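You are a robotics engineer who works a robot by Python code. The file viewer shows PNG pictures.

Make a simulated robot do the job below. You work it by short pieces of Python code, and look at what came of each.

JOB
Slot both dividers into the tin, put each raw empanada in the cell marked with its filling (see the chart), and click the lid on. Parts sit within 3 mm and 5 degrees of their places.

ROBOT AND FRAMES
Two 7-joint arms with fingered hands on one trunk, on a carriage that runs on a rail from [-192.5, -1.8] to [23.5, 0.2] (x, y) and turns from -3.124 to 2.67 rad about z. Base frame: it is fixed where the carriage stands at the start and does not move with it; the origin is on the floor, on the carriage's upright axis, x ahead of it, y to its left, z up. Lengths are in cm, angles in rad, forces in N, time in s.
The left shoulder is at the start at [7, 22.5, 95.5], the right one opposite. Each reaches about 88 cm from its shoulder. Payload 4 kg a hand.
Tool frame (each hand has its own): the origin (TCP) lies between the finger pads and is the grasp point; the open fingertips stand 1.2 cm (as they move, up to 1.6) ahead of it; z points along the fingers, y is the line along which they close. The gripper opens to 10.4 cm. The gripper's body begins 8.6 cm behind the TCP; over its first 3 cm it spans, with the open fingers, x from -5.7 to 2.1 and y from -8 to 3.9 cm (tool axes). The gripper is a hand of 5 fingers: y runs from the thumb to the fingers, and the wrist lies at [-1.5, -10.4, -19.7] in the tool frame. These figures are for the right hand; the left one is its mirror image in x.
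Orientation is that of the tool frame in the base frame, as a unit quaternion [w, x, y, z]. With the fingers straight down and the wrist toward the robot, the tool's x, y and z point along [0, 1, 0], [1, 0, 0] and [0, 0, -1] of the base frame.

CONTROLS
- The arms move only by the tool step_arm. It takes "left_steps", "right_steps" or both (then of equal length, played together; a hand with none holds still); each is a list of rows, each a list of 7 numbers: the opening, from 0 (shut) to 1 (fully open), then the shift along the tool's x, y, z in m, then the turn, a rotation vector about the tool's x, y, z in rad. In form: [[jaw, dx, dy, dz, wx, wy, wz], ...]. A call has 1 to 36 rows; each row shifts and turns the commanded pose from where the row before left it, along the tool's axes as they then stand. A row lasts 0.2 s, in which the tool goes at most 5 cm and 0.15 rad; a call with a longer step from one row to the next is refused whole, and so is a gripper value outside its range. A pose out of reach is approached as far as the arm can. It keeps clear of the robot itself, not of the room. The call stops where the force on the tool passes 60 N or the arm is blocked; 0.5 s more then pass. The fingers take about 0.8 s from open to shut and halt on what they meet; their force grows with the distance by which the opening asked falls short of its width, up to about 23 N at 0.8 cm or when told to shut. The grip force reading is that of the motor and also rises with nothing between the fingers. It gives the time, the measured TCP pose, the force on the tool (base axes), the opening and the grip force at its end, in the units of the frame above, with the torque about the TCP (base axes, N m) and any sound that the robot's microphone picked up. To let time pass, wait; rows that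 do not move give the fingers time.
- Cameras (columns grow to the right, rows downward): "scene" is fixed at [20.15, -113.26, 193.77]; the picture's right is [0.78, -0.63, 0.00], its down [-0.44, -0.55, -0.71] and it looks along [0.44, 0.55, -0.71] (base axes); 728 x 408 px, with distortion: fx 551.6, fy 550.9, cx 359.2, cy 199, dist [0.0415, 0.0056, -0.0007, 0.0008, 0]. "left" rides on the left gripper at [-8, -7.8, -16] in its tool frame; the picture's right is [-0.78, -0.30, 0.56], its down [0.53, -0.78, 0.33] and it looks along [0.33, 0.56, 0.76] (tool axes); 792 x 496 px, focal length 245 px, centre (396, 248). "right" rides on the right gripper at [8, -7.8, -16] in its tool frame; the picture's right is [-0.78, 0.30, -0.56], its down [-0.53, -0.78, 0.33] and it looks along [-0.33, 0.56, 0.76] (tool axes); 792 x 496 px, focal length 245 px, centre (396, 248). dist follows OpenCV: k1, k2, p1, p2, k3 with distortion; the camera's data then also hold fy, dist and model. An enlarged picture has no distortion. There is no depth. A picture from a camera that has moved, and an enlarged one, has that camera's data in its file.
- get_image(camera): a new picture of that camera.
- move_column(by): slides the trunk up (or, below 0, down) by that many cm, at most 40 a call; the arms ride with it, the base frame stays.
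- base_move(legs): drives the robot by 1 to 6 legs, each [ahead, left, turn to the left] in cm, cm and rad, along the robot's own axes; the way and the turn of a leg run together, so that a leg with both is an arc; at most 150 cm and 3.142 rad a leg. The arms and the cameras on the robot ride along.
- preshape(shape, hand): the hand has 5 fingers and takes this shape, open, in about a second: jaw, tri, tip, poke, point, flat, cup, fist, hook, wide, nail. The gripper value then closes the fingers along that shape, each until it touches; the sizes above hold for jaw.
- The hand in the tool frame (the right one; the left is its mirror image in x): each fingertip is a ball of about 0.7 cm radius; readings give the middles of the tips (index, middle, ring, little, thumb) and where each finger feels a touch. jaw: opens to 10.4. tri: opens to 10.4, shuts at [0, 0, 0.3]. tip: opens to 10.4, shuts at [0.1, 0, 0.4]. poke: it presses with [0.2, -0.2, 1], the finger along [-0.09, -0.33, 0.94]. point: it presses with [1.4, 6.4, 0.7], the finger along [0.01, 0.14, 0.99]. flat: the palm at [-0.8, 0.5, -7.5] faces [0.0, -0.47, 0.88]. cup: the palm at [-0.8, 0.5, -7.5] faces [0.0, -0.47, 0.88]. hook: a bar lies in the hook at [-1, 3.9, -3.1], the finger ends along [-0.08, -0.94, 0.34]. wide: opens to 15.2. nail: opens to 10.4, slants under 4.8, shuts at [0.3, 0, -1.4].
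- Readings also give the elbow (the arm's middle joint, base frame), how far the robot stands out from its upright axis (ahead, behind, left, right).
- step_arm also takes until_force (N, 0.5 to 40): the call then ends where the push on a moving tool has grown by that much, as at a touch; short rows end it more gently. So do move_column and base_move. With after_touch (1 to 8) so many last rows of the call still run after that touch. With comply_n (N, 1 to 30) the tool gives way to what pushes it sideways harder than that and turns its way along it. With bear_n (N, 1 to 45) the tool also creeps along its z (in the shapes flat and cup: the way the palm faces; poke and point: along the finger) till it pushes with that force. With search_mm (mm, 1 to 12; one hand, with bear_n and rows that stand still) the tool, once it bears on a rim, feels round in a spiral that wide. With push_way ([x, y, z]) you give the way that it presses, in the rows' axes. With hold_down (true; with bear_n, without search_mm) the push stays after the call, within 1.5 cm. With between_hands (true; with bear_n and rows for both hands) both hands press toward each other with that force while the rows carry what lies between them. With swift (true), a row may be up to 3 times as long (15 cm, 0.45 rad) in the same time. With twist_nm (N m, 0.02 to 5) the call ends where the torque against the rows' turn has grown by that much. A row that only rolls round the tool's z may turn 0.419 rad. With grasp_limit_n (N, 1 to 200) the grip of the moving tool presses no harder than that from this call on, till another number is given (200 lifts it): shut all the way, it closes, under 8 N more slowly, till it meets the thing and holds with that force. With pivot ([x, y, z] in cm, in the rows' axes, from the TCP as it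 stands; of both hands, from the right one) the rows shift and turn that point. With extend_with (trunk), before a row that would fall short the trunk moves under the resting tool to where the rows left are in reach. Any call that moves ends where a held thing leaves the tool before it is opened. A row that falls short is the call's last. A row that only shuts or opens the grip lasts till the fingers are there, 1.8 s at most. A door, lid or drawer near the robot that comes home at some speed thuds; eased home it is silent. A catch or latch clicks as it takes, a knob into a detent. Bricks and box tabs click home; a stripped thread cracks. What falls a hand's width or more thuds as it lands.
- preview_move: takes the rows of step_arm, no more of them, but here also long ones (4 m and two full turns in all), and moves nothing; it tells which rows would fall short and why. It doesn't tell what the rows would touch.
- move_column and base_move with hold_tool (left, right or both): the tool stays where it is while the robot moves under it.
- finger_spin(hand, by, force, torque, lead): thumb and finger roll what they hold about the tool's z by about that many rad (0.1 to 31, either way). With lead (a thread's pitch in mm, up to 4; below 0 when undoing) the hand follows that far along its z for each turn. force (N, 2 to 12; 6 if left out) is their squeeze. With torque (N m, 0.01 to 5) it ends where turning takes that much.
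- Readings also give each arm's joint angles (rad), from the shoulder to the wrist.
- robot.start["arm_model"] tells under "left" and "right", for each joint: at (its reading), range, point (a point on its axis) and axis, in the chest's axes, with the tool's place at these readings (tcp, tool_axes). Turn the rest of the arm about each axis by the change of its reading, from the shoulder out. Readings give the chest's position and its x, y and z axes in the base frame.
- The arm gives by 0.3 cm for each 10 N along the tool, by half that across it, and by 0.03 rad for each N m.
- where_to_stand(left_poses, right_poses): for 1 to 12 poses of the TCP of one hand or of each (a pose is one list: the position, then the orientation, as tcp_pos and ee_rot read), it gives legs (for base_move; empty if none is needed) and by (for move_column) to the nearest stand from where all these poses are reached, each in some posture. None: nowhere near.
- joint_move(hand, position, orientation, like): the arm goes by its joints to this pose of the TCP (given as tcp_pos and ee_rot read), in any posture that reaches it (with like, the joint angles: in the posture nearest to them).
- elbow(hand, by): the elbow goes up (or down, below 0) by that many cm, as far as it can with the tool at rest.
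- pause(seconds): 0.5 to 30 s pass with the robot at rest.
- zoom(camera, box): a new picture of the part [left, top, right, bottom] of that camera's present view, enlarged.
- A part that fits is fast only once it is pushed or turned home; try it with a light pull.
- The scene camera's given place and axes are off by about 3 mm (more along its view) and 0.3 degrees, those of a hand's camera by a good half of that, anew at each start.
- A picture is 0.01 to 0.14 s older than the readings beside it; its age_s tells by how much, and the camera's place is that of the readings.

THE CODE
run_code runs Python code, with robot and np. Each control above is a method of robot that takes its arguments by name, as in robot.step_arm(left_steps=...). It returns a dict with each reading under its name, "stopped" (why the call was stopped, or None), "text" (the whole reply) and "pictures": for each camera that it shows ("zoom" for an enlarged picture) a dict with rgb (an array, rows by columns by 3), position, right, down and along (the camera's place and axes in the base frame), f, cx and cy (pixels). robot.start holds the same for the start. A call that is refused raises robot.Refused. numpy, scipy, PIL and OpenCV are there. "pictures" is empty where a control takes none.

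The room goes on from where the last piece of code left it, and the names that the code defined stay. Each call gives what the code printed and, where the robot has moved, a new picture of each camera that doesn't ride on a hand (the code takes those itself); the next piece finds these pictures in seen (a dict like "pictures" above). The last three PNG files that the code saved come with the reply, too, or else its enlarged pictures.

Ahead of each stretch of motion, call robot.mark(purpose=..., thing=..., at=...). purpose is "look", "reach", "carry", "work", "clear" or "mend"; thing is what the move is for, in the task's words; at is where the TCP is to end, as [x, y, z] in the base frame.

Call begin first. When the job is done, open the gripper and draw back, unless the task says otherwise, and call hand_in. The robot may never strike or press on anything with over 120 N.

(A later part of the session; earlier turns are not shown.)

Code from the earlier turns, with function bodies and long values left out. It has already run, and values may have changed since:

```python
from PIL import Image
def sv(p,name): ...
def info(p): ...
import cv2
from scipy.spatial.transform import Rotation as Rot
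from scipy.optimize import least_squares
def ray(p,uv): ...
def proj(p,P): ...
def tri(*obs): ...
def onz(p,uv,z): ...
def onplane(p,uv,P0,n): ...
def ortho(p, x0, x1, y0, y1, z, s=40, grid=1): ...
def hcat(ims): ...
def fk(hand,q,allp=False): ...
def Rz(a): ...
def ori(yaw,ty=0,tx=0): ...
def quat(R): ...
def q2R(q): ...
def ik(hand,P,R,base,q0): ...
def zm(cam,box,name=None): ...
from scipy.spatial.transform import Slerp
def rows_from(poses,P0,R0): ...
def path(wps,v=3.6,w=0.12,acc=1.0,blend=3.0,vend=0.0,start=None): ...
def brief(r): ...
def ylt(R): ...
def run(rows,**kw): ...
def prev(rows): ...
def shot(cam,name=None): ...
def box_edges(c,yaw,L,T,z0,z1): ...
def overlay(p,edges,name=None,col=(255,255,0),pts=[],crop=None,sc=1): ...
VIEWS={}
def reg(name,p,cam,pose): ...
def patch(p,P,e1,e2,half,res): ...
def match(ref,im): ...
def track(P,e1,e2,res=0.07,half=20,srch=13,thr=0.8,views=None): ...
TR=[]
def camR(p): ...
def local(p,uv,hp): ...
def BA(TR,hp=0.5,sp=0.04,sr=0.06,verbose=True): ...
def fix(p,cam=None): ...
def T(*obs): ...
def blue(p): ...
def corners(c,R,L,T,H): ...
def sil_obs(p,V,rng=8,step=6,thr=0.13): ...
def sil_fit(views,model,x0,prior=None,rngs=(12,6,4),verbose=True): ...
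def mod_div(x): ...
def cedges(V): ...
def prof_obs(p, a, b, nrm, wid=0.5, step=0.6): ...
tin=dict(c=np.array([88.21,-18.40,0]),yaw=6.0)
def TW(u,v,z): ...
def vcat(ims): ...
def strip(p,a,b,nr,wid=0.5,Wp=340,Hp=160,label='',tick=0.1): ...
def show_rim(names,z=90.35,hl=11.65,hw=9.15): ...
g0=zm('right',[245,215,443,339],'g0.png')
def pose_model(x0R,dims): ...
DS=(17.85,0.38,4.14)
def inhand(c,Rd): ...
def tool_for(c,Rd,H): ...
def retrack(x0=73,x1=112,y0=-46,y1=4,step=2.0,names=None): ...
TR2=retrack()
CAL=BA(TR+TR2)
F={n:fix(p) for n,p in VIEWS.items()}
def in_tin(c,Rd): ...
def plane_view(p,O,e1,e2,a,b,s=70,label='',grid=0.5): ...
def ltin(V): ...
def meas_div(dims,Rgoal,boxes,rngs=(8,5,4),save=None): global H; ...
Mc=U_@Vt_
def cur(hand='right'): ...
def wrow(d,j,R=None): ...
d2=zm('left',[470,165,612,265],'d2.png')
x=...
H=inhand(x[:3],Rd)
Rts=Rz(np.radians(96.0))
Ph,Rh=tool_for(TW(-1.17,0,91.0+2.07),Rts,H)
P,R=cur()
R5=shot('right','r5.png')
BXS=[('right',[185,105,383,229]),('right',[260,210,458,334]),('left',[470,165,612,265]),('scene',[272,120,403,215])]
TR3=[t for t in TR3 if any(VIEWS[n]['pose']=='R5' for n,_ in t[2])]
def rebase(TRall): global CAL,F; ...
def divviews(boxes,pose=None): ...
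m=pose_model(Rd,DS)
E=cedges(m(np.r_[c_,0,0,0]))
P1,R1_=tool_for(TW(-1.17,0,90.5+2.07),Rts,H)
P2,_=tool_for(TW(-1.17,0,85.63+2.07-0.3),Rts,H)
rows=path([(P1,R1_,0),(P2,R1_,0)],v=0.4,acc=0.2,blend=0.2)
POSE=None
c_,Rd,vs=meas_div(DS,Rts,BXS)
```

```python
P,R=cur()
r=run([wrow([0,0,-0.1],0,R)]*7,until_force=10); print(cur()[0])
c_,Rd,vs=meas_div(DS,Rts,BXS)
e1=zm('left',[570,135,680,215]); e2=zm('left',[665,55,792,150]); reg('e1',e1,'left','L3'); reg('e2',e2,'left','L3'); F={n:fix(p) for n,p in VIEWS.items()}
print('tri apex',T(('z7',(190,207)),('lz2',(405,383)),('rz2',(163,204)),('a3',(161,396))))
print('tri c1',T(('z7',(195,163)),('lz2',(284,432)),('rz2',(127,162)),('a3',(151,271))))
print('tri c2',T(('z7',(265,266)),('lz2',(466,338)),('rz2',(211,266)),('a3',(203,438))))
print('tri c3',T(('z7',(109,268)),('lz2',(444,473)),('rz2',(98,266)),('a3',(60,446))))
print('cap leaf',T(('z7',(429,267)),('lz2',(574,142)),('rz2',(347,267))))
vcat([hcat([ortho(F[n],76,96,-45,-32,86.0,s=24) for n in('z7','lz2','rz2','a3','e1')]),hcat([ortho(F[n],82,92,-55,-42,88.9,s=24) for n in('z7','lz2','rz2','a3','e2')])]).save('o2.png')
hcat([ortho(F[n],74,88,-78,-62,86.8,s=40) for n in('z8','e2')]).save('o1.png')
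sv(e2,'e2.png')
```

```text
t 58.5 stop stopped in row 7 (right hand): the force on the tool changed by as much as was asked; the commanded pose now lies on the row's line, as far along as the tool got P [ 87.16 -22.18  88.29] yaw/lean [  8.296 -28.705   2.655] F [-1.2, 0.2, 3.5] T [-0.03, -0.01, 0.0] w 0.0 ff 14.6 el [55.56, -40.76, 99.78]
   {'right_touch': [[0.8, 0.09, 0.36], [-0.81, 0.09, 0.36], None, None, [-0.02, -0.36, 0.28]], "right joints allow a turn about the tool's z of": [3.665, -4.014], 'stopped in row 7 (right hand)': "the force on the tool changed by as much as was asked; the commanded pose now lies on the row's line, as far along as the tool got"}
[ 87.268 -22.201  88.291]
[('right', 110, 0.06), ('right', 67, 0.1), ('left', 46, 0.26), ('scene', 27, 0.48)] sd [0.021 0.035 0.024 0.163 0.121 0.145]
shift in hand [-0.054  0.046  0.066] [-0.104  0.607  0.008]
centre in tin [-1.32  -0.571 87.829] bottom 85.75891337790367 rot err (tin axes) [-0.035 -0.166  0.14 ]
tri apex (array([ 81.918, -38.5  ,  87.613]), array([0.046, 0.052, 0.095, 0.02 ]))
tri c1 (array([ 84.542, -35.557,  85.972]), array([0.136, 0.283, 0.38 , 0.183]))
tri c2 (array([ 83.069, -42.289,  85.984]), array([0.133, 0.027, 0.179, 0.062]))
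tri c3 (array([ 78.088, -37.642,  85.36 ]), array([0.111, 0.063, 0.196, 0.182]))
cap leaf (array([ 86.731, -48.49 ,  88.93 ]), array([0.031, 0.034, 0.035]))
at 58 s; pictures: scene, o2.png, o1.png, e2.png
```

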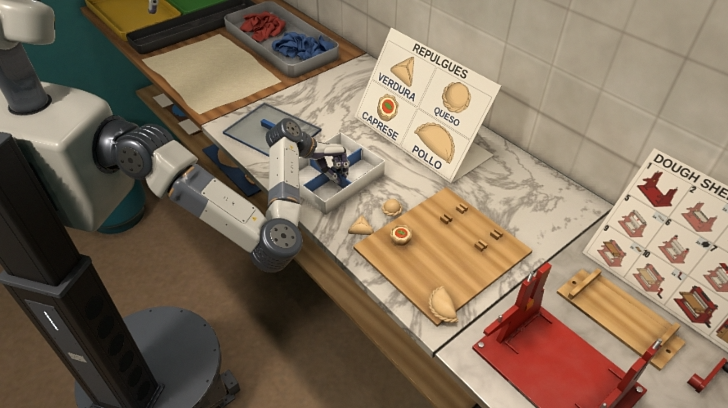

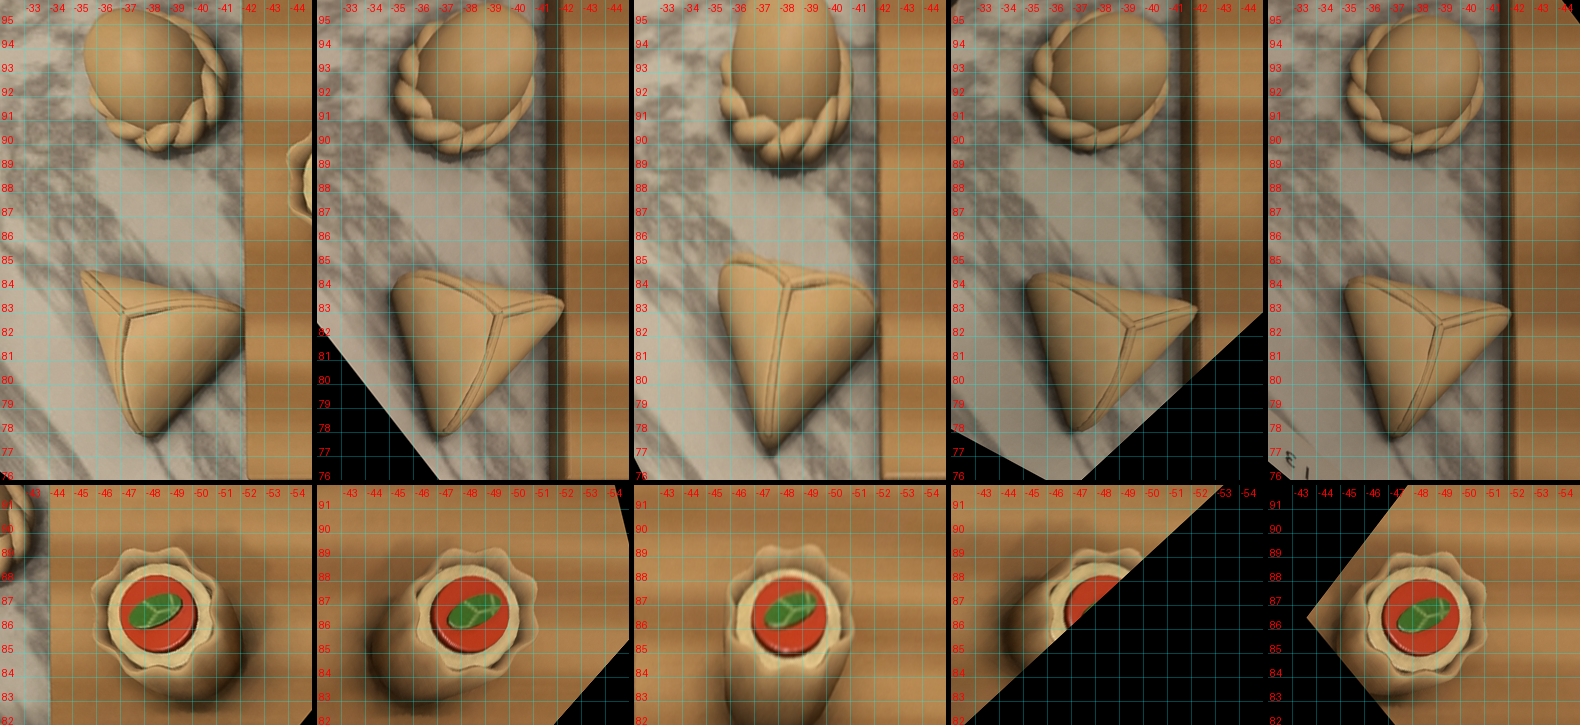

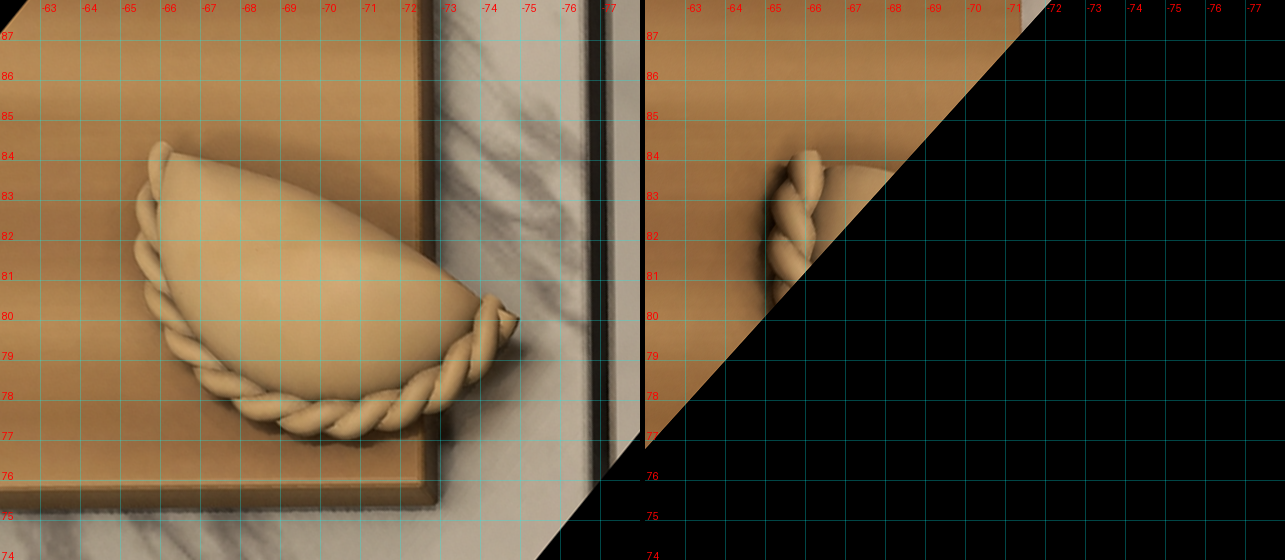

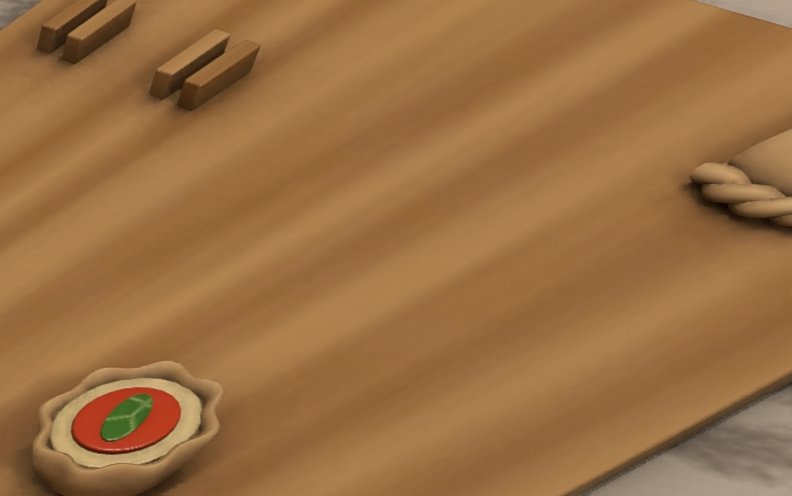

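```python
def toolview(p,xp,label='',s=30):
    q=fix(p,'right') if 'cam' not in p else fix(p); R=camR(p)@Mc.T; P=p['position']-R@np.array([8,-7.8,-16])
    return plane_view(q,P+R[:,0]*xp,R[:,1],-R[:,2],(-8,9),(-2,11),s=s,label=label,grid=1)
vcat([hcat([toolview(VIEWS[n],0.9,n+' x=.9') for n in('R1','R2','R5')]),hcat([toolview(VIEWS[n],0.0,n+' x=0') for n in('R1','R2','R5')])]).save('fing.png')
```

```text
at 58 s; pictures: fing.png
```

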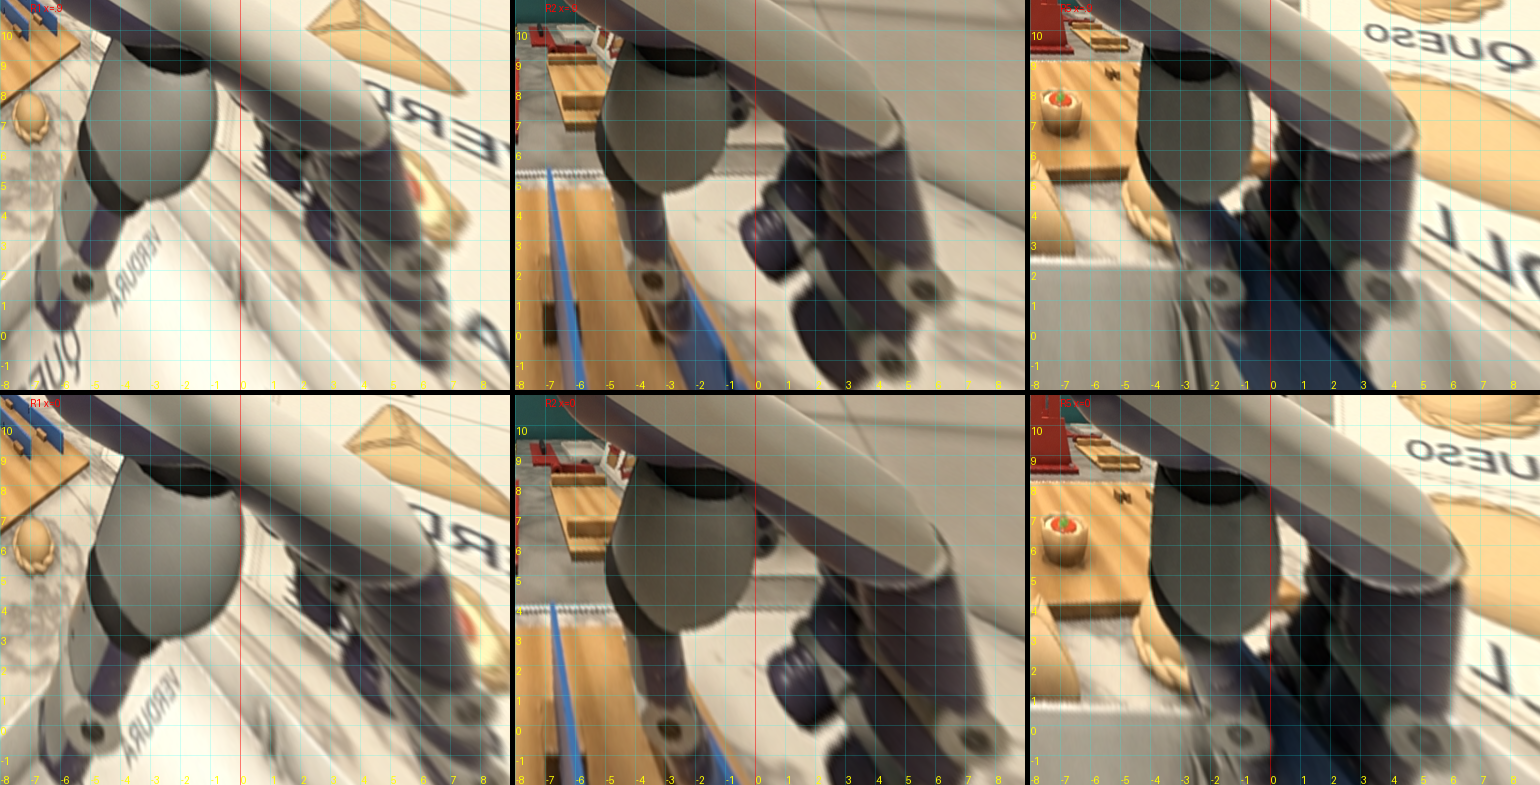

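```python
P,R=cur()
robot.mark(purpose='clear',thing='short divider',at=list(P+[0,0,4]))
r=run([wrow([0,0,0.05],0.12,R),wrow([0,0,0.05],0.22,R),wrow([0,0,0.4],0.25,R),wrow([0,0,1.2],0.25,R),wrow([0,0,2.2],0.25,R)])
Q=np.array([92.55,-38.28,86.25]); Rq=ori(20)
robot.mark(purpose='reach',thing='queso empanada',at=list(Q))
P,R=cur(); Rm=Slerp([0,1],Rot.from_matrix([R,Rq]))
rows=path([(P+[1,-3,2.5],Rm(0.2).as_matrix(),0.3),(Q+[-0.5,2,7],Rm(0.95).as_matrix(),0.6),(Q+[0,0,4],Rq,0.66)],v=3.2,w=0.12)
prev(rows); r=run(rows); print(r['right_fingertips'])
R6=shot('right','r6.png'); reg('R6',R6,'right','R6')
q1=zm('right',[270,200,468,380],'q1.png'); reg('q1',q1,'right','R6')
q2=zm('scene',[320,130,441,230]); q3=zm('left',[470,130,632,265]); hcat([Image.fromarray(q2['rgb']),Image.fromarray(q3['rgb'])]).save('q2.png')
```

```text
t 60.8 stop None P [ 87.36 -22.23  91.95] yaw/lean [  8.307 -28.427   2.419] F [-0.9, 0.9, -0.4] T [-0.01, -0.02, -0.01] w 2.54 ff 0.0 el [56.32, -40.64, 101.05]
   {"right joints allow a turn about the tool's z of": [0.698, -4.014]}
9 rows: every row is in reach
right fingertips at the last pose, as now bent (base frame): [[94.1, -37.0, 89.8], [94.6, -38.6, 89.8], [92.7, -41.1, 95.8], [92.8, -42.2, 96.4], [90.5, -39.2, 89.9]]
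t 62.9 stop None P [ 92.45 -38.53  90.13] yaw/lean [19.537 -0.094  0.066] F [0.0, -0.3, 0.1] T [0.02, 0.01, 0.02] w 6.77 ff 0.0 el [53.07, -40.69, 98.57]
   {"right joints allow a turn about the tool's z of": [1.745, -1.571]}
[[0.88, 4.05, 0.32], [-0.86, 4.05, 0.42], [-2.5, -0.69, -5.63], [-3.61, -0.89, -6.24], [-0.1, -4.14, 0.29]]
at 63 s; pictures: scene, r6.png, q1.png, q2.png
```

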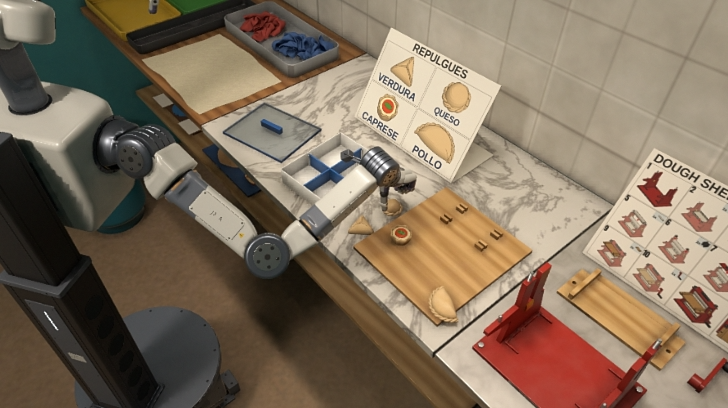

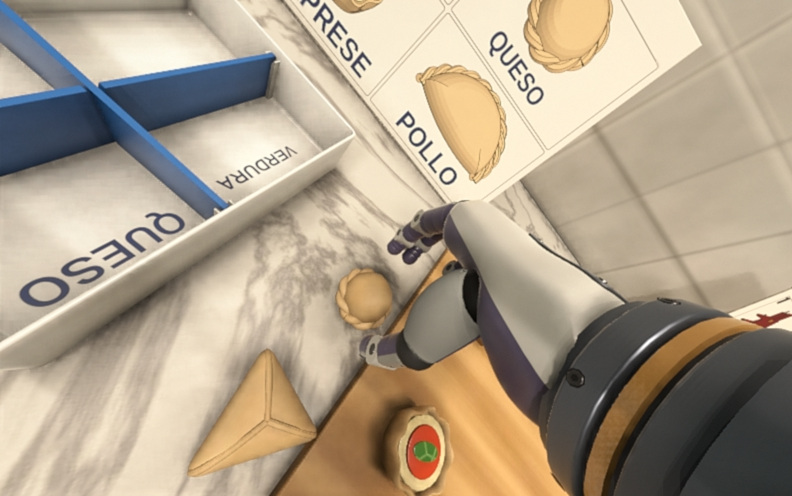

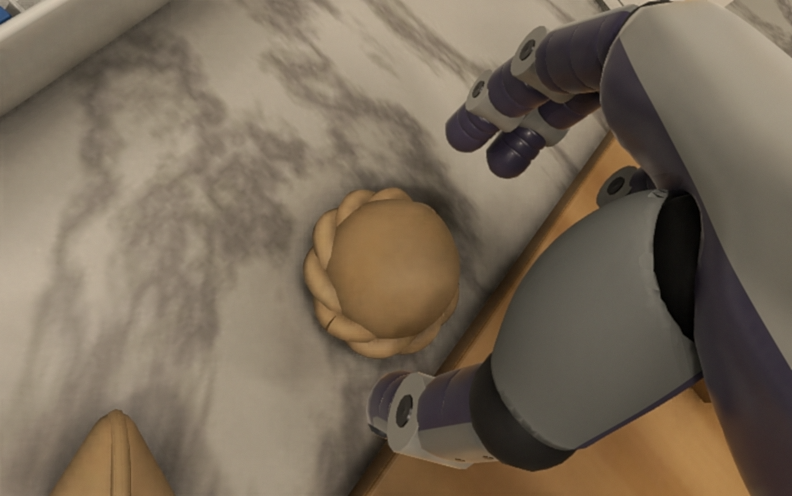

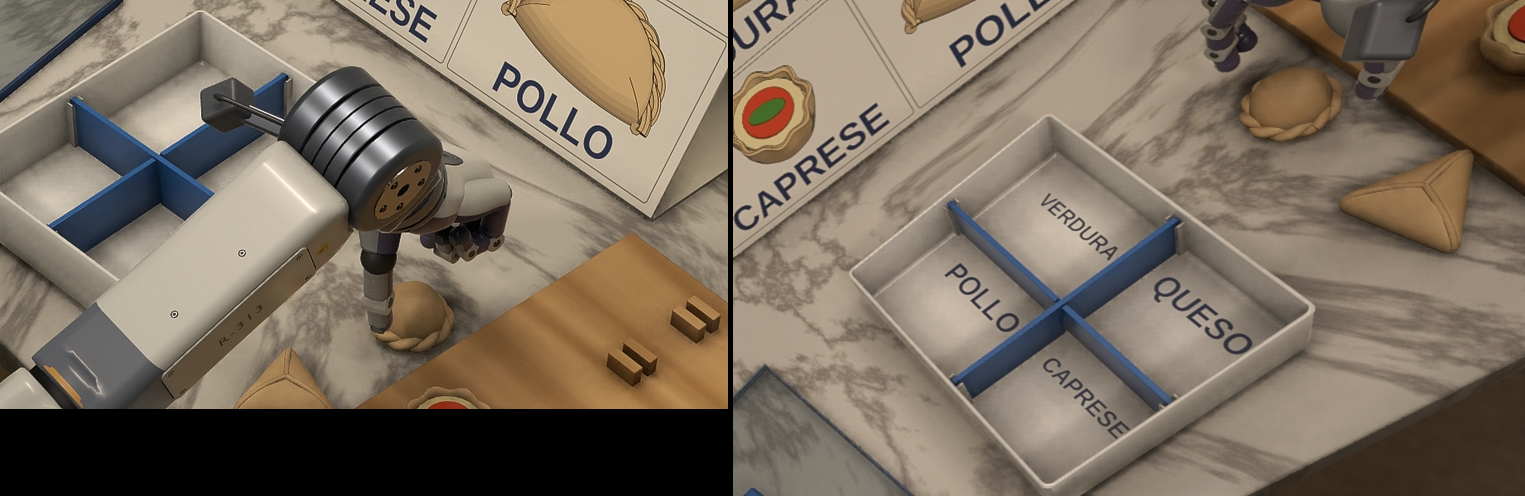

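```python
F={n:fix(p) for n,p in VIEWS.items()}
def tool_pt(p,uv,xp):
    q=fix(p,'right'); R=camR(p)@Mc.T; P=p['position']-R@np.array([8,-7.8,-16])
    return R.T@(onplane(q,uv,P+R[:,0]*xp,R[:,0])-P)
print('open 6.77: PIP',tool_pt(q1,(527,50),1.7),'DIP',tool_pt(q1,(477,89),1.65),'tip',tool_pt(q1,(466,131),0.88),'thumb IP',tool_pt(q1,(404,411),0.8))
print('open 3.25: PIP',tool_pt(g0,(667,43),1.7),'DIP',tool_pt(g0,(590,122),1.65),'thumb IP',tool_pt(g0,(532,448),0.8))
q4=zm('right',[175,335,335,490]); reg('q4',q4,'right','R6'); q5=zm('right',[360,395,492,496]); reg('q5',q5,'right','R6'); q6=zm('left',[560,130,692,213]); reg('q6',q6,'left','L3')
F={n:fix(p) for n,p in VIEWS.items()}
def circ(c,r,z): 
    a=np.linspace(0,2*np.pi,25); P=np.c_[c[0]+r*np.cos(a),c[1]+r*np.sin(a),np.full(25,z)]; return list(zip(P[:-1],P[1:]))
def crop_about(p,P,rad,edges=[],size=380):
    uv=proj(p,P); s=p['f']*rad/((P-p['position'])@p['along']); h,w=p['rgb'].shape[:2]
    c=[int(max(uv[0]-s,0)),int(max(uv[1]-s,0)),int(min(uv[0]+s,w)),int(min(uv[1]+s,h))]
    return overlay(p,edges,crop=c,sc=size/(2*s))
E=circ((92.5,-38.3),2.72,85.65)+circ((92.5,-38.3),2.0,86.6)
hcat([crop_about(F[n],np.array([92.5,-38.3,86]),4,E) for n in('q1','z7','rz2','q6')]).save('qq.png')
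hcat([crop_about(F[n],np.array([81.9,-38.5,86]),5) for n in('q4','z7','rz2','q6')]).save('qt.png')
```

```text
open 6.77: PIP [ 1.7    4.757 -3.329] DIP [ 1.65   4.569 -0.928] tip [0.88  4.066 0.475] thumb IP [ 0.8   -4.754 -1.69 ]
open 3.25: PIP [ 1.7    4.159 -2.978] DIP [ 1.65   3.22  -0.771] thumb IP [ 0.8   -3.324 -1.466]
at 63 s; pictures: qq.png, qt.png
```

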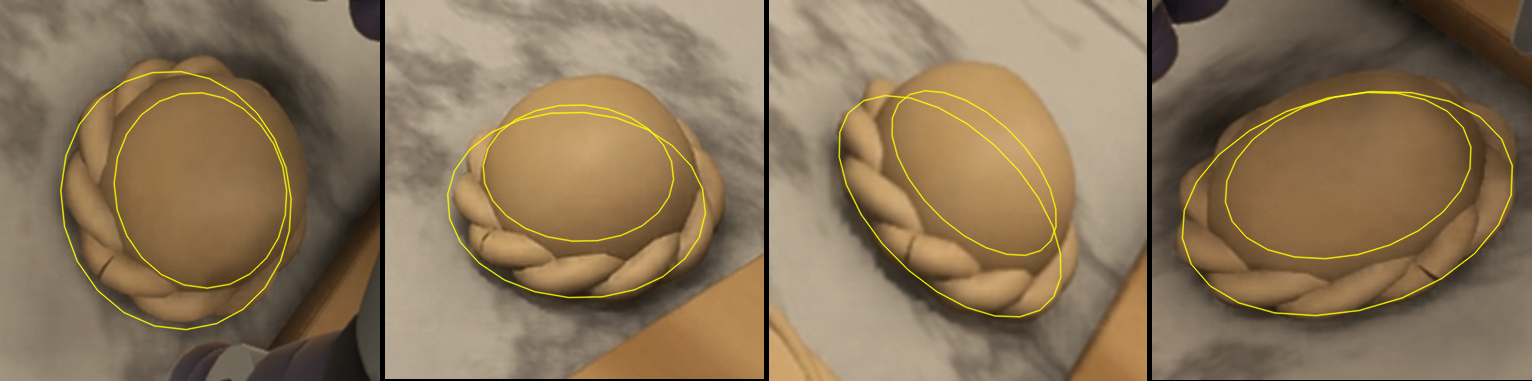

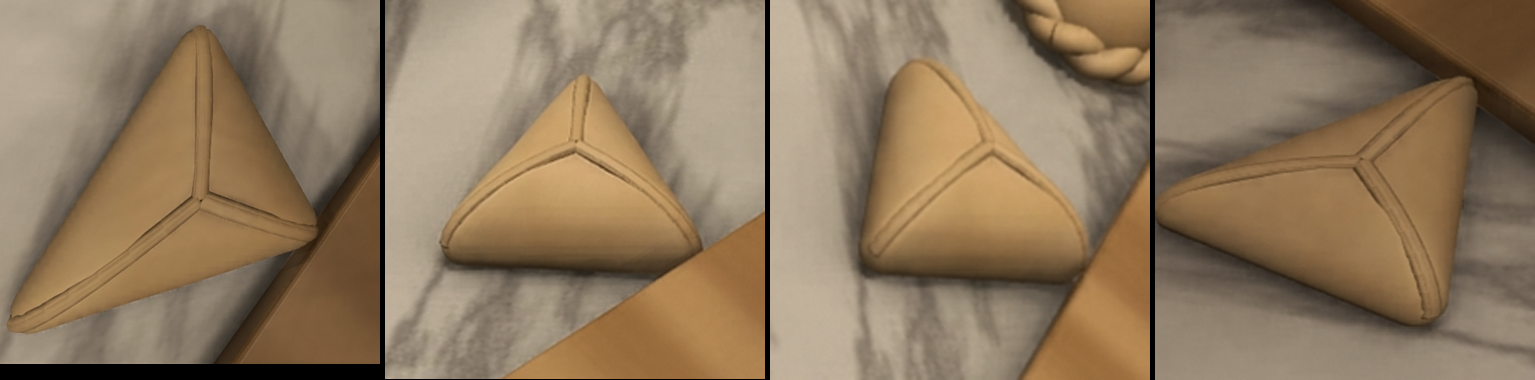

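```python
from scipy import ndimage as ndi
def dough(p,P,rad,thr=None):
    im=cv2.GaussianBlur(p['rgb'].astype(np.float32),(0,0),1.0); s=(im[...,0]-im[...,2])/(im[...,0]+im[...,2]+1)
    uv=proj(p,P); k=p['f']*rad/((P-p['position'])@p['along']); yy,xx=np.indices(s.shape); near=np.hypot(xx-uv[0],yy-uv[1])<k
    s0=np.median(s[np.hypot(xx-uv[0],yy-uv[1])<k*0.25])
    mk=(s>s0*0.72)&(s<s0*1.33)&near; mk=ndi.binary_opening(ndi.binary_fill_holes(ndi.binary_opening(mk,iterations=2)),iterations=4)
    lab,_=ndi.label(mk); mk=lab==lab[int(uv[1]),int(uv[0])]
    return mk
ang=np.linspace(0,2*np.pi,48,endpoint=False); DIR=np.c_[np.cos(ang),np.sin(ang)]
def supp(uv): return (uv@DIR.T).max(0)
def queso_pts(x):
    a=np.linspace(0,2*np.pi,48,endpoint=False)[:,None]; b=np.linspace(-np.pi,np.pi,24,endpoint=False)[None]; b2=np.linspace(0,np.pi/2,14)[None]
    rr=x[2]-x[3]+x[3]*np.cos(b); t=np.stack([x[0]+rr*np.cos(a),x[1]+rr*np.sin(a),x[4]+x[3]*np.sin(b)+0*a],-1).reshape(-1,3)
    d=np.stack([x[0]+x[5]*np.cos(b2)*np.cos(a),x[1]+x[5]*np.cos(b2)*np.sin(a),x[4]+(x[6]-x[4])*np.sin(b2)+0*a],-1).reshape(-1,3)
    return np.r_[t,d]
names=('q1','z7','rz2','q6','a3','lz2'); obs=[]
for n in names:
    mk=dough(F[n],np.array([92.7,-38.4,86.6]),4.5); yy,xx=np.nonzero(mk); obs.append(supp(np.c_[xx,yy]))
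def f(x): return np.concatenate([(supp(proj(F[n],queso_pts(x)))-o)*((x[[0,1,4]]-F[n]['position'])@F[n]['along'])/F[n]['f'] for n,o in zip(names,obs)])
s=least_squares(f,[92.7,-38.4,2.75,0.45,85.7,2.3,87.8],loss='cauchy',f_scale=0.06); print(s.x,np.median(abs(s.fun)).round(3)); xq=s.x
E=circ(xq,xq[2],xq[4])
hcat([crop_about(F[n],np.array([92.7,-38.4,86]),4,E) for n in('q1','z7','rz2','q6')]).save('qq.png')
```

```text
[ 92.829 -38.333   2.851   0.697  85.639   2.415  88.323] 0.033
at 63 s; pictures: qq.png
```

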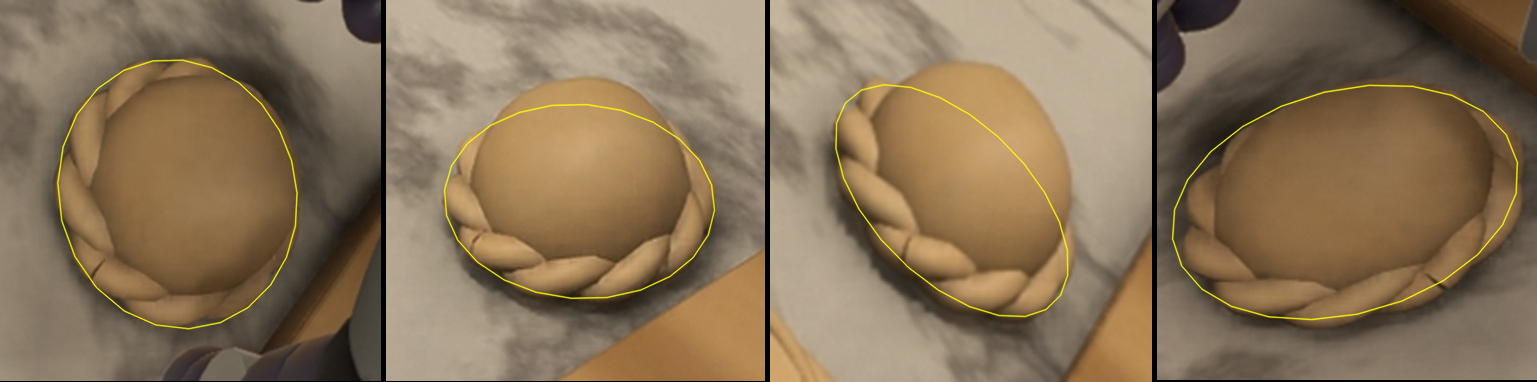

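```python
Q=np.array([92.8,-38.35,86.27])
r=run(path([(Q+[0,0,2.2],Rq,0.66),(Q,Rq,0.66)],v=0.9,acc=0.4,blend=0.6),until_force=3); print(cur()[0])
if not r['stopped']:
    r=run([[0.3,0,0,0,0,0,0]],grasp_limit_n=3); print(r['right_fingertips'],cur()[0])
q7=zm('right',[270,190,468,380],'q7.png')
```

```text
t 65.1 stop None P [ 92.82 -38.22  86.44] yaw/lean [20.044 -0.094  0.066] F [-0.5, 0.7, 0.5] T [-0.01, 0.02, -0.03] w 6.77 ff 0.1 el [52.64, -40.35, 97.31]
   {"right joints allow a turn about the tool's z of": [1.92, -1.571]}
[ 92.741 -38.204  86.492]
t 66.2 stop None P [ 92.69 -38.39  86.47] yaw/lean [20.044 -0.094  0.066] F [0.0, -0.6, 0.6] T [0.01, 0.01, 0.0] w 4.86 ff 3.2 el [52.64, -40.35, 97.31]
   {'left_mean force': [0.03, -0.12, 0.13], 'right_mean force': [0.0, 0.01, 0.42], 'right_touch': [[0.78, 2.75, 0.83], [-0.79, 2.71, 0.77], None, None, [-0.02, -2.77, 0.68]], "right joints allow a turn about the tool's z of": [1.92, -1.571]}
[[0.91, 3.12, 0.41], [-0.84, 3.07, 0.38], [-2.48, -0.65, -5.91], [-3.59, -0.83, -6.5], [-0.1, -3.23, 0.29]] [ 92.736 -38.225  86.452]
at 66 s; pictures: scene, q7.png
```

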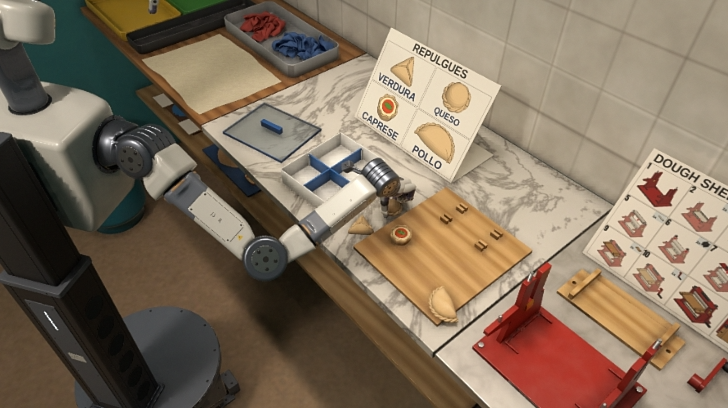

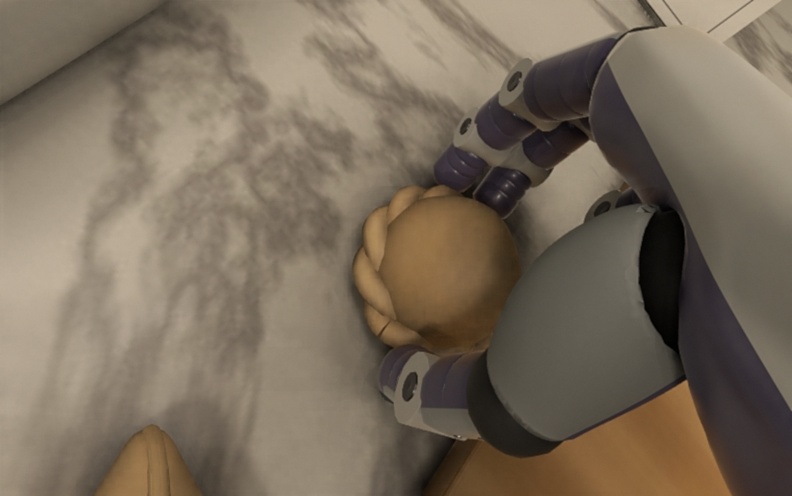

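```python
P,R=cur()
r=run([wrow([0,0,0],0.6,R),wrow([0.02,-0.04,-0.12],0.6,R),wrow([0.02,-0.04,-0.12],0.6,R),wrow([0,0,-0.12],0.6,R)],until_force=3); print(cur()[0])
r=run([[0.3,0,0,0,0,0,0]],grasp_limit_n=3); print(r['right_fingertips'],cur()[0])
```

```text
t 67.8 stop None P [ 92.81 -38.42  86.27] yaw/lean [19.95  -0.122  0.225] F [-0.5, -0.2, 3.2] T [-0.01, 0.01, -0.02] w 6.36 ff 0.0 el [52.88, -39.99, 97.25]
   {'right_touch': [None, [-1.08, 3.76, 1.18], None, None, [0.35, -4.37, 1.18]], "right joints allow a turn about the tool's z of": [1.92, -1.571]}
[ 92.904 -38.382  86.229]
t 68.5 stop None P [ 92.84 -38.39  86.26] yaw/lean [19.95  -0.188  0.132] F [-0.1, -0.4, 2.8] T [-0.01, 0.08, 0.01] w 5.15 ff 2.7 el [52.87, -40.16, 97.43]
   {'left_mean force': [-0.07, -0.1, -0.18], 'right_mean force': [0.12, 0.04, 2.93], 'right_touch': [[0.65, 2.53, 0.44], [-0.85, 2.59, 0.78], None, None, [0.17, -3.66, 0.92]], "right joints allow a turn about the tool's z of": [1.92, -1.571]}
[[0.89, 2.98, 0.37], [-0.88, 3.04, 0.35], [-2.48, -0.65, -5.57], [-3.57, -0.79, -6.2], [-0.04, -3.69, 0.32]] [ 92.933 -38.366  86.214]
at 69 s; pictures: scene
```

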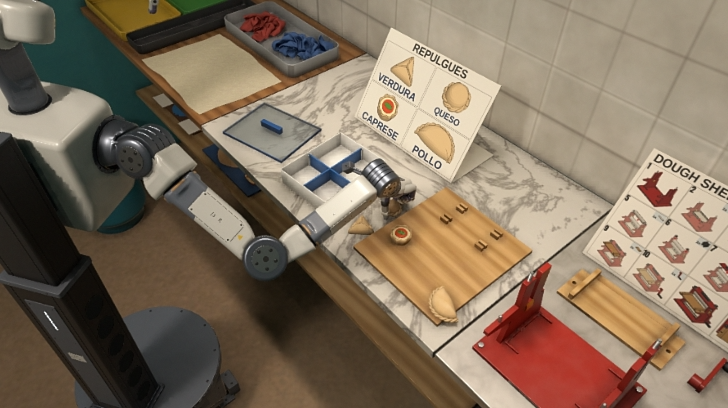

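```python
robot.mark(purpose='carry',thing='queso empanada',at=list(TW(-6.6,-4.8,86.9)))
P,R=cur()
r=run([wrow([0,0,d],0.3,R) for d in(0.08,0.05,0.05,0.2,0.5,0.6)]); print(r['right_fingertips'],cur()[0])
q8=zm('right',[270,190,468,380],'q8.png'); q9=zm('left',[545,120,677,203],'q9.png')
```

```text
t 70.2 stop None P [ 92.77 -38.4   87.4 ] yaw/lean [20.044 -0.094  0.066] F [0.3, 0.1, -0.2] T [-0.01, -0.03, -0.03] w 5.02 ff 3.3 el [52.84, -40.34, 97.98]
   {'right_touch': [[0.76, 2.68, 0.6], [-0.67, 2.54, 0.64], None, None, [0.01, -3.06, 0.62]], "right joints allow a turn about the tool's z of": [1.92, -1.571]}
[[0.91, 3.1, 0.35], [-0.9, 3.08, 0.36], [-2.54, -0.68, -5.98], [-3.65, -0.68, -6.6], [-0.04, -3.48, 0.31]] [ 92.841 -38.396  87.446]
at 70 s; pictures: scene, q8.png, q9.png
```

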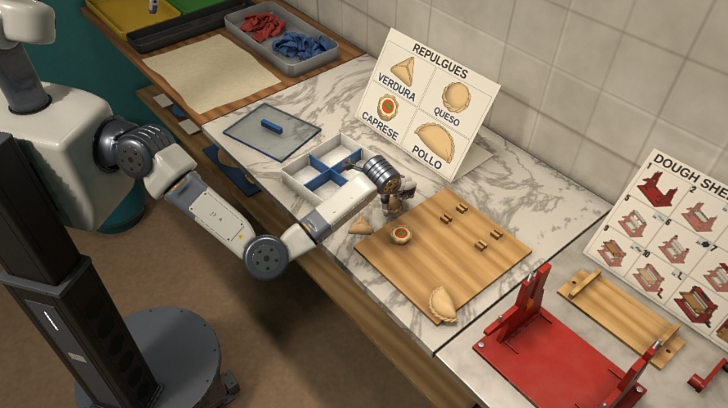

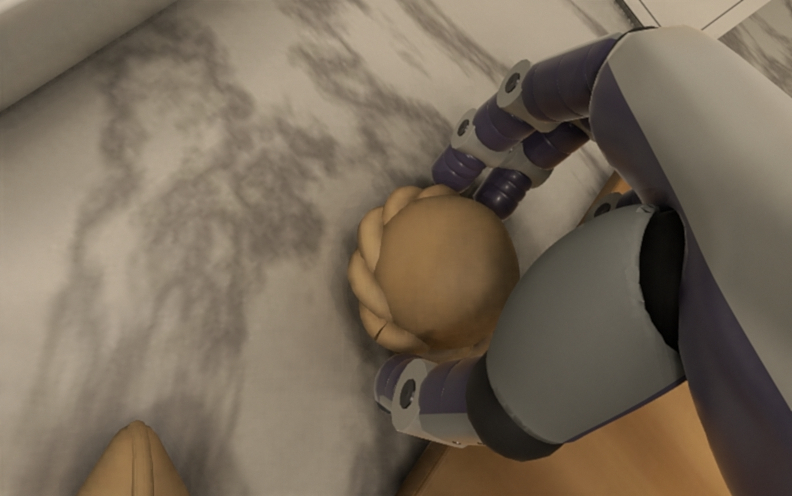

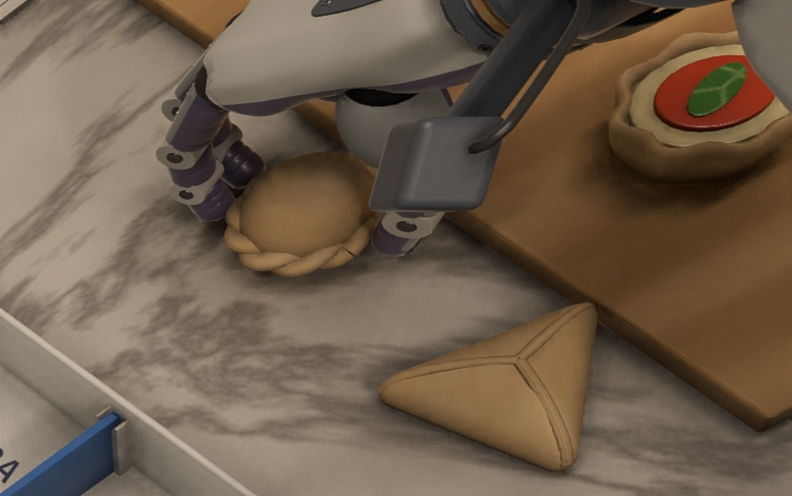

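```python
def hand_spheres(w,off=0.0):
    t=w/2+0.7; S=[]
    def chain(pts):
        for a,b in zip(pts,pts[1:]):
            for s in np.linspace(0,1,5): S.append(np.array(a)*(1-s)+np.array(b)*s)
    for x_ in(0.9,-0.9): chain([(x_,t-0.05+off,0.38,0.75),(x_,t+0.89-0.12*(w-3.25)+off,-0.85,0.88),(x_,4.16+0.17*(w-3.25)+off*.6,-3.15,0.98),(x_,2.8,-7.5,1.0)])
    ip=t+0.05+0.94-0.094*(w-3.25)
    chain([(0,-t-0.05+off,0.3,0.75),(0,-ip+off,-1.6,0.9),(0,-ip+off*.5,-5,1.0)])
    return np.array(S)
ZF=85.63; UX=-1.19
BOX=[((11.53,11.8),(-9.3,9.3),90.4),((-11.8,-11.53),(-9.3,9.3),90.4),((-11.8,11.8),(9.04,9.3),90.4),((-11.8,11.8),(-9.3,-9.04),90.4),
     ((-11.5,11.5),(-.24,.24),89.8),((UX-.24,UX+.24),(-9,9),89.8),((10.8,11.53),(-.55,.55),89.7),((-11.53,-10.8),(-.55,.55),89.7),((UX-.55,UX+.55),(8.35,9.04),89.7),((UX-.55,UX+.55),(-9.04,-8.35),89.7)]
BL=np.array([[b[0][0],b[1][0],80] for b in BOX]); BH=np.array([[b[0][1],b[1][1],b[2]] for b in BOX])
def clear(S,u,v,z,yaw,ty=0,tx=0):
    P=np.array([u,v,z])+S[:,:3]@ori(yaw,ty,tx).T
    d=np.maximum(np.maximum(BL[None]-P[:,None],P[:,None]-BH[None]),0); return (np.linalg.norm(d,axis=2)-S[:,3:4]).min()
def best_place(S,cell,z,yaws,ty=0,tx=0):
    from scipy.optimize import minimize
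    out=[]
    for yw in yaws:
        s=minimize(lambda x:-clear(S,x[0],x[1],z,yw,ty,tx),cell,method='Nelder-Mead',options=dict(xatol=.01,fatol=.003,initial_simplex=np.array(cell)+np.array([[0,0],[.5,0],[0,.5]])))
        out.append((yw,s.x[0],s.x[1],-s.fun))
    return np.array(out)
S=np.r_[hand_spheres(6.1,-0.1),[[0,-0.2,0.6,2.85]]]
print(best_place(S,(-6.45,-4.6),86.9,[0,15,25,30,35,40,45,50]))
```

```text
[[ 0.    -6.482 -4.834 -0.449]
 [15.    -6.601 -4.65  -0.413]
 [25.    -6.681 -4.553 -0.222]
 [30.    -6.718 -4.565 -0.077]
 [35.    -6.754 -5.028  0.101]
 [40.    -6.844 -4.998  0.169]
 [45.    -6.64  -4.968 -0.094]
 [50.    -6.283 -4.934 -0.327]]
at 70 s; pictures: none, as the robot has not moved
```

```python
print(best_place(np.r_[hand_spheres(5.8,-0.1),[[0,-0.2,0.6,2.85]]],(-6.8,-4.95),86.95,[36,38,40]))
P,R=cur(); Rp=ori(44); Pp=TW(-6.8,-4.95,86.9); Rm=Slerp([0,1],Rot.from_matrix([R,Rp]))
rows=path([(np.r_[P[:2]+[-0.5,0.8],93.3],Rm(0.15).as_matrix(),0.3),(np.r_[Pp[:2],93.6],Rp,0.3),(np.r_[Pp[:2],91.9],Rp,0.3)],v=2.4,w=0.1,acc=0.5,blend=2.0)
prev(rows); r=run(rows); P,R=cur(); print(ltin(P),r['right_fingertips'])
shot('right','r7.png'); zm('left',[480,165,612,253],'l7.png')
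```

```text
[[36.    -6.784 -5.097  0.216]
 [38.    -6.797 -5.036  0.296]
 [40.    -6.733 -5.015  0.229]]
15 rows: every row is in reach
right fingertips at the last pose, as now bent (base frame): [[83.3, -21.2, 91.5], [84.6, -22.5, 91.5], [83.1, -26.2, 97.9], [83.8, -27.1, 98.5], [79.2, -26.5, 91.7]]
t 73.5 stop None P [ 81.75 -24.13  91.96] yaw/lean [44.205  0.422 -0.178] F [-0.9, 0.5, -0.8] T [-0.01, 0.0, 0.0] w 5.01 ff 3.1 el [48.92, -40.08, 95.31]
   {'right_touch': [[0.71, 2.56, 0.54], [-0.71, 2.44, 0.63], None, None, [-0.05, -3.01, 0.53]], "right joints allow a turn about the tool's z of": [3.665, -2.094]}
[-6.889 -5.038 91.992] [[0.92, 3.03, 0.31], [-0.9, 3.08, 0.36], [-2.54, -0.68, -5.98], [-3.65, -0.68, -6.6], [0.0, -3.54, 0.28]]
at 74 s; pictures: scene, r7.png, l7.png
```

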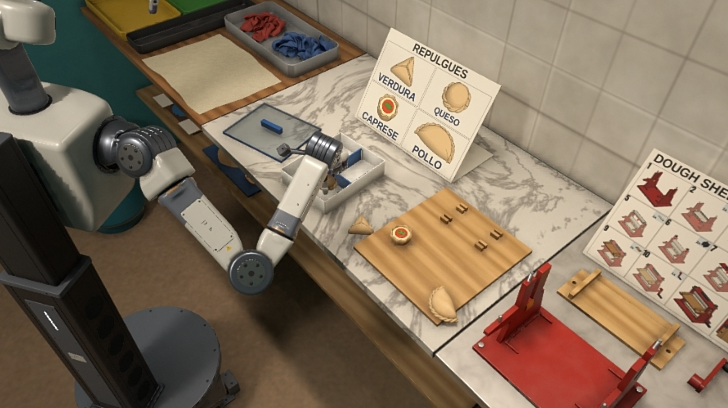

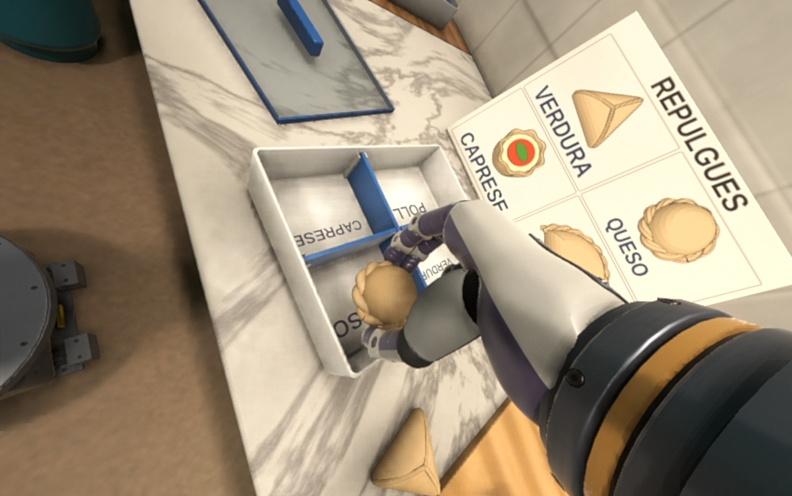

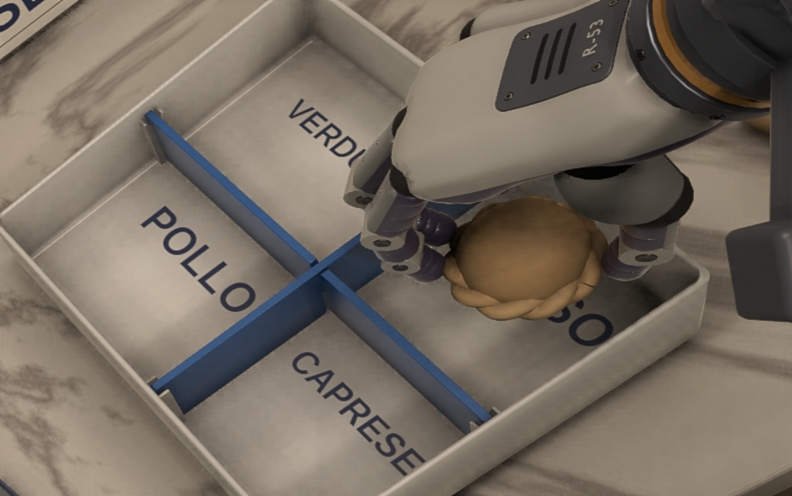

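```python
Pp=TW(-6.8,-5.02,86.85)
r=run(path([(Pp+[0,0,4.2],Rp,0.3),(Pp,Rp,0.3)],v=0.5,acc=0.25,blend=0.3),until_force=1.5); P,R=cur(); print(ltin(P),r['right_fingertips'])
zm('right',[270,190,468,380],'r7.png'); zm('left',[480,165,612,253],'l7.png')
```

```text
t 76.8 stop stopped in row 12 (right hand): the force on the tool changed by as much as was asked; the commanded pose now lies on the row's line, as far along as the tool got P [ 81.8  -23.94  86.74] yaw/lean [43.843 -0.195 -0.166] F [-0.5, 0.4, 0.3] T [-0.02, -0.05, 0.0] w 5.01 ff 3.1 el [46.44, -38.8, 94.29]
   {'right_touch': [[0.7, 2.4, 0.52], [-0.74, 2.52, 0.47], None, None, [-0.05, -2.98, 0.49]], "right joints allow a turn about the tool's z of": [4.887, -2.967], 'stopped in row 12 (right hand)': "the force on the tool changed by as much as was asked; the commanded pose now lies on the row's line, as far along as the tool got"}
[-6.684 -4.954 86.941] [[0.92, 3.0, 0.34], [-0.88, 2.93, 0.38], [-2.54, -0.68, -5.98], [-3.65, -0.68, -6.6], [0.0, -3.54, 0.28]]
at 77 s; pictures: scene, r7.png, l7.png
```

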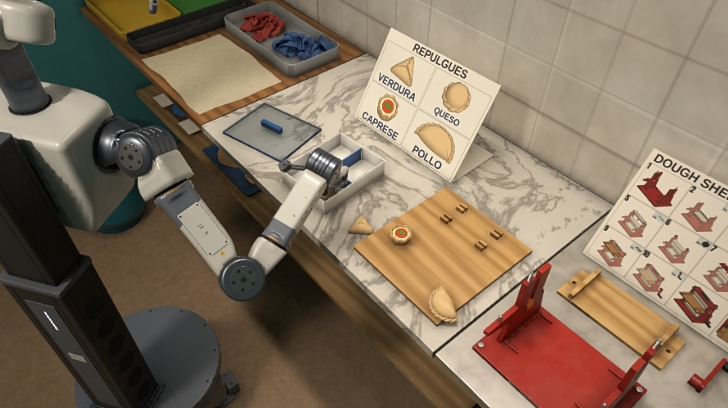

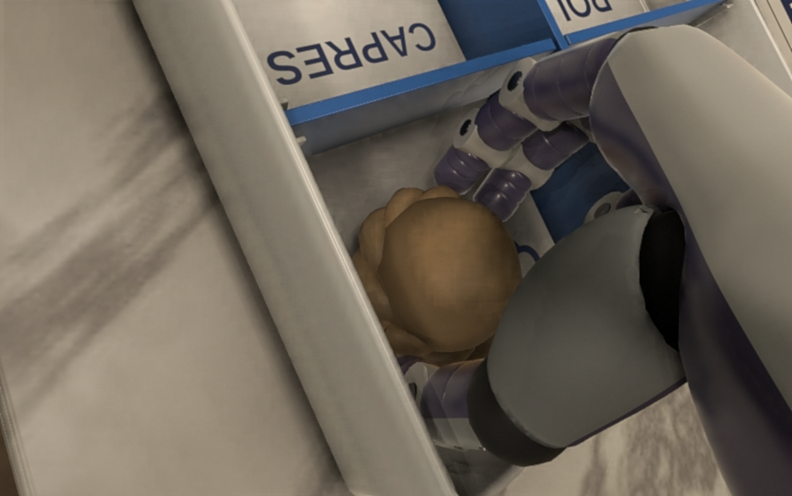

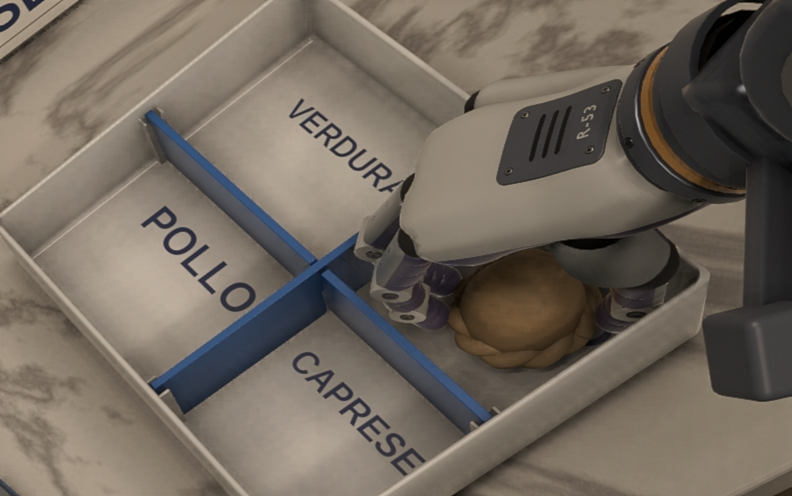

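```python
P,R=cur()
robot.mark(purpose='clear',thing='queso empanada',at=list(P+[0,0,5.5]))
r=run([wrow([0,0,0],0.575,R),wrow([0,0,0.3],0.575,R),wrow([0,0,0.9],0.575,R),wrow([0,0,1.5],0.575,R),wrow([0,0,1.6],0.575,R),wrow([0,0,1.2],0.575,R)])
Tc=np.array([81.9,-38.5,0]); dT=np.array([np.cos(np.radians(47.8)),np.sin(np.radians(47.8)),0]); Rt=ori(47.8); Gt=Tc+0.72*dT+[0,0,86.3]
robot.mark(purpose='reach',thing='verdura empanada',at=list(Gt))
P,R=cur()
rows=path([(P+[0,-3,0.9],R,0.58),(Gt+[0,0,6.5],Rt,0.62),(Gt+[0,0,3.5],Rt,0.62)],v=3,blend=2.0)
r=run(rows); print(cur()[0],Gt,r['right_fingertips'])
t1=zm('right',[270,190,468,380],'t1.png'); t2=zm('left',[480,150,662,263],'t2.png')
```

```text
t 79.1 stop None P [ 81.84 -24.05  92.35] yaw/lean [43.843 -0.15  -0.061] F [-0.3, 0.0, -0.2] T [0.07, 0.0, 0.02] w 5.96 ff 0.0 el [48.76, -40.13, 95.76]
   {"right joints allow a turn about the tool's z of": [1.396, -2.094]}
t 81.1 stop None P [ 82.53 -38.11  89.64] yaw/lean [47.801  0.206  0.535] F [0.2, -0.1, 0.2] T [-0.05, -0.01, 0.0] w 6.22 ff 0.1 el [47.76, -41.04, 96.39]
   {"right joints allow a turn about the tool's z of": [2.094, -2.443]}
[ 82.479 -37.992  89.63 ] [ 82.384 -37.967  86.3  ] [[0.87, 3.74, 0.31], [-0.94, 3.89, 0.31], [-2.48, -0.74, -5.61], [-3.72, -0.76, -6.22], [0.0, -3.86, 0.34]]
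at 81 s; pictures: scene, t1.png, t2.png
```

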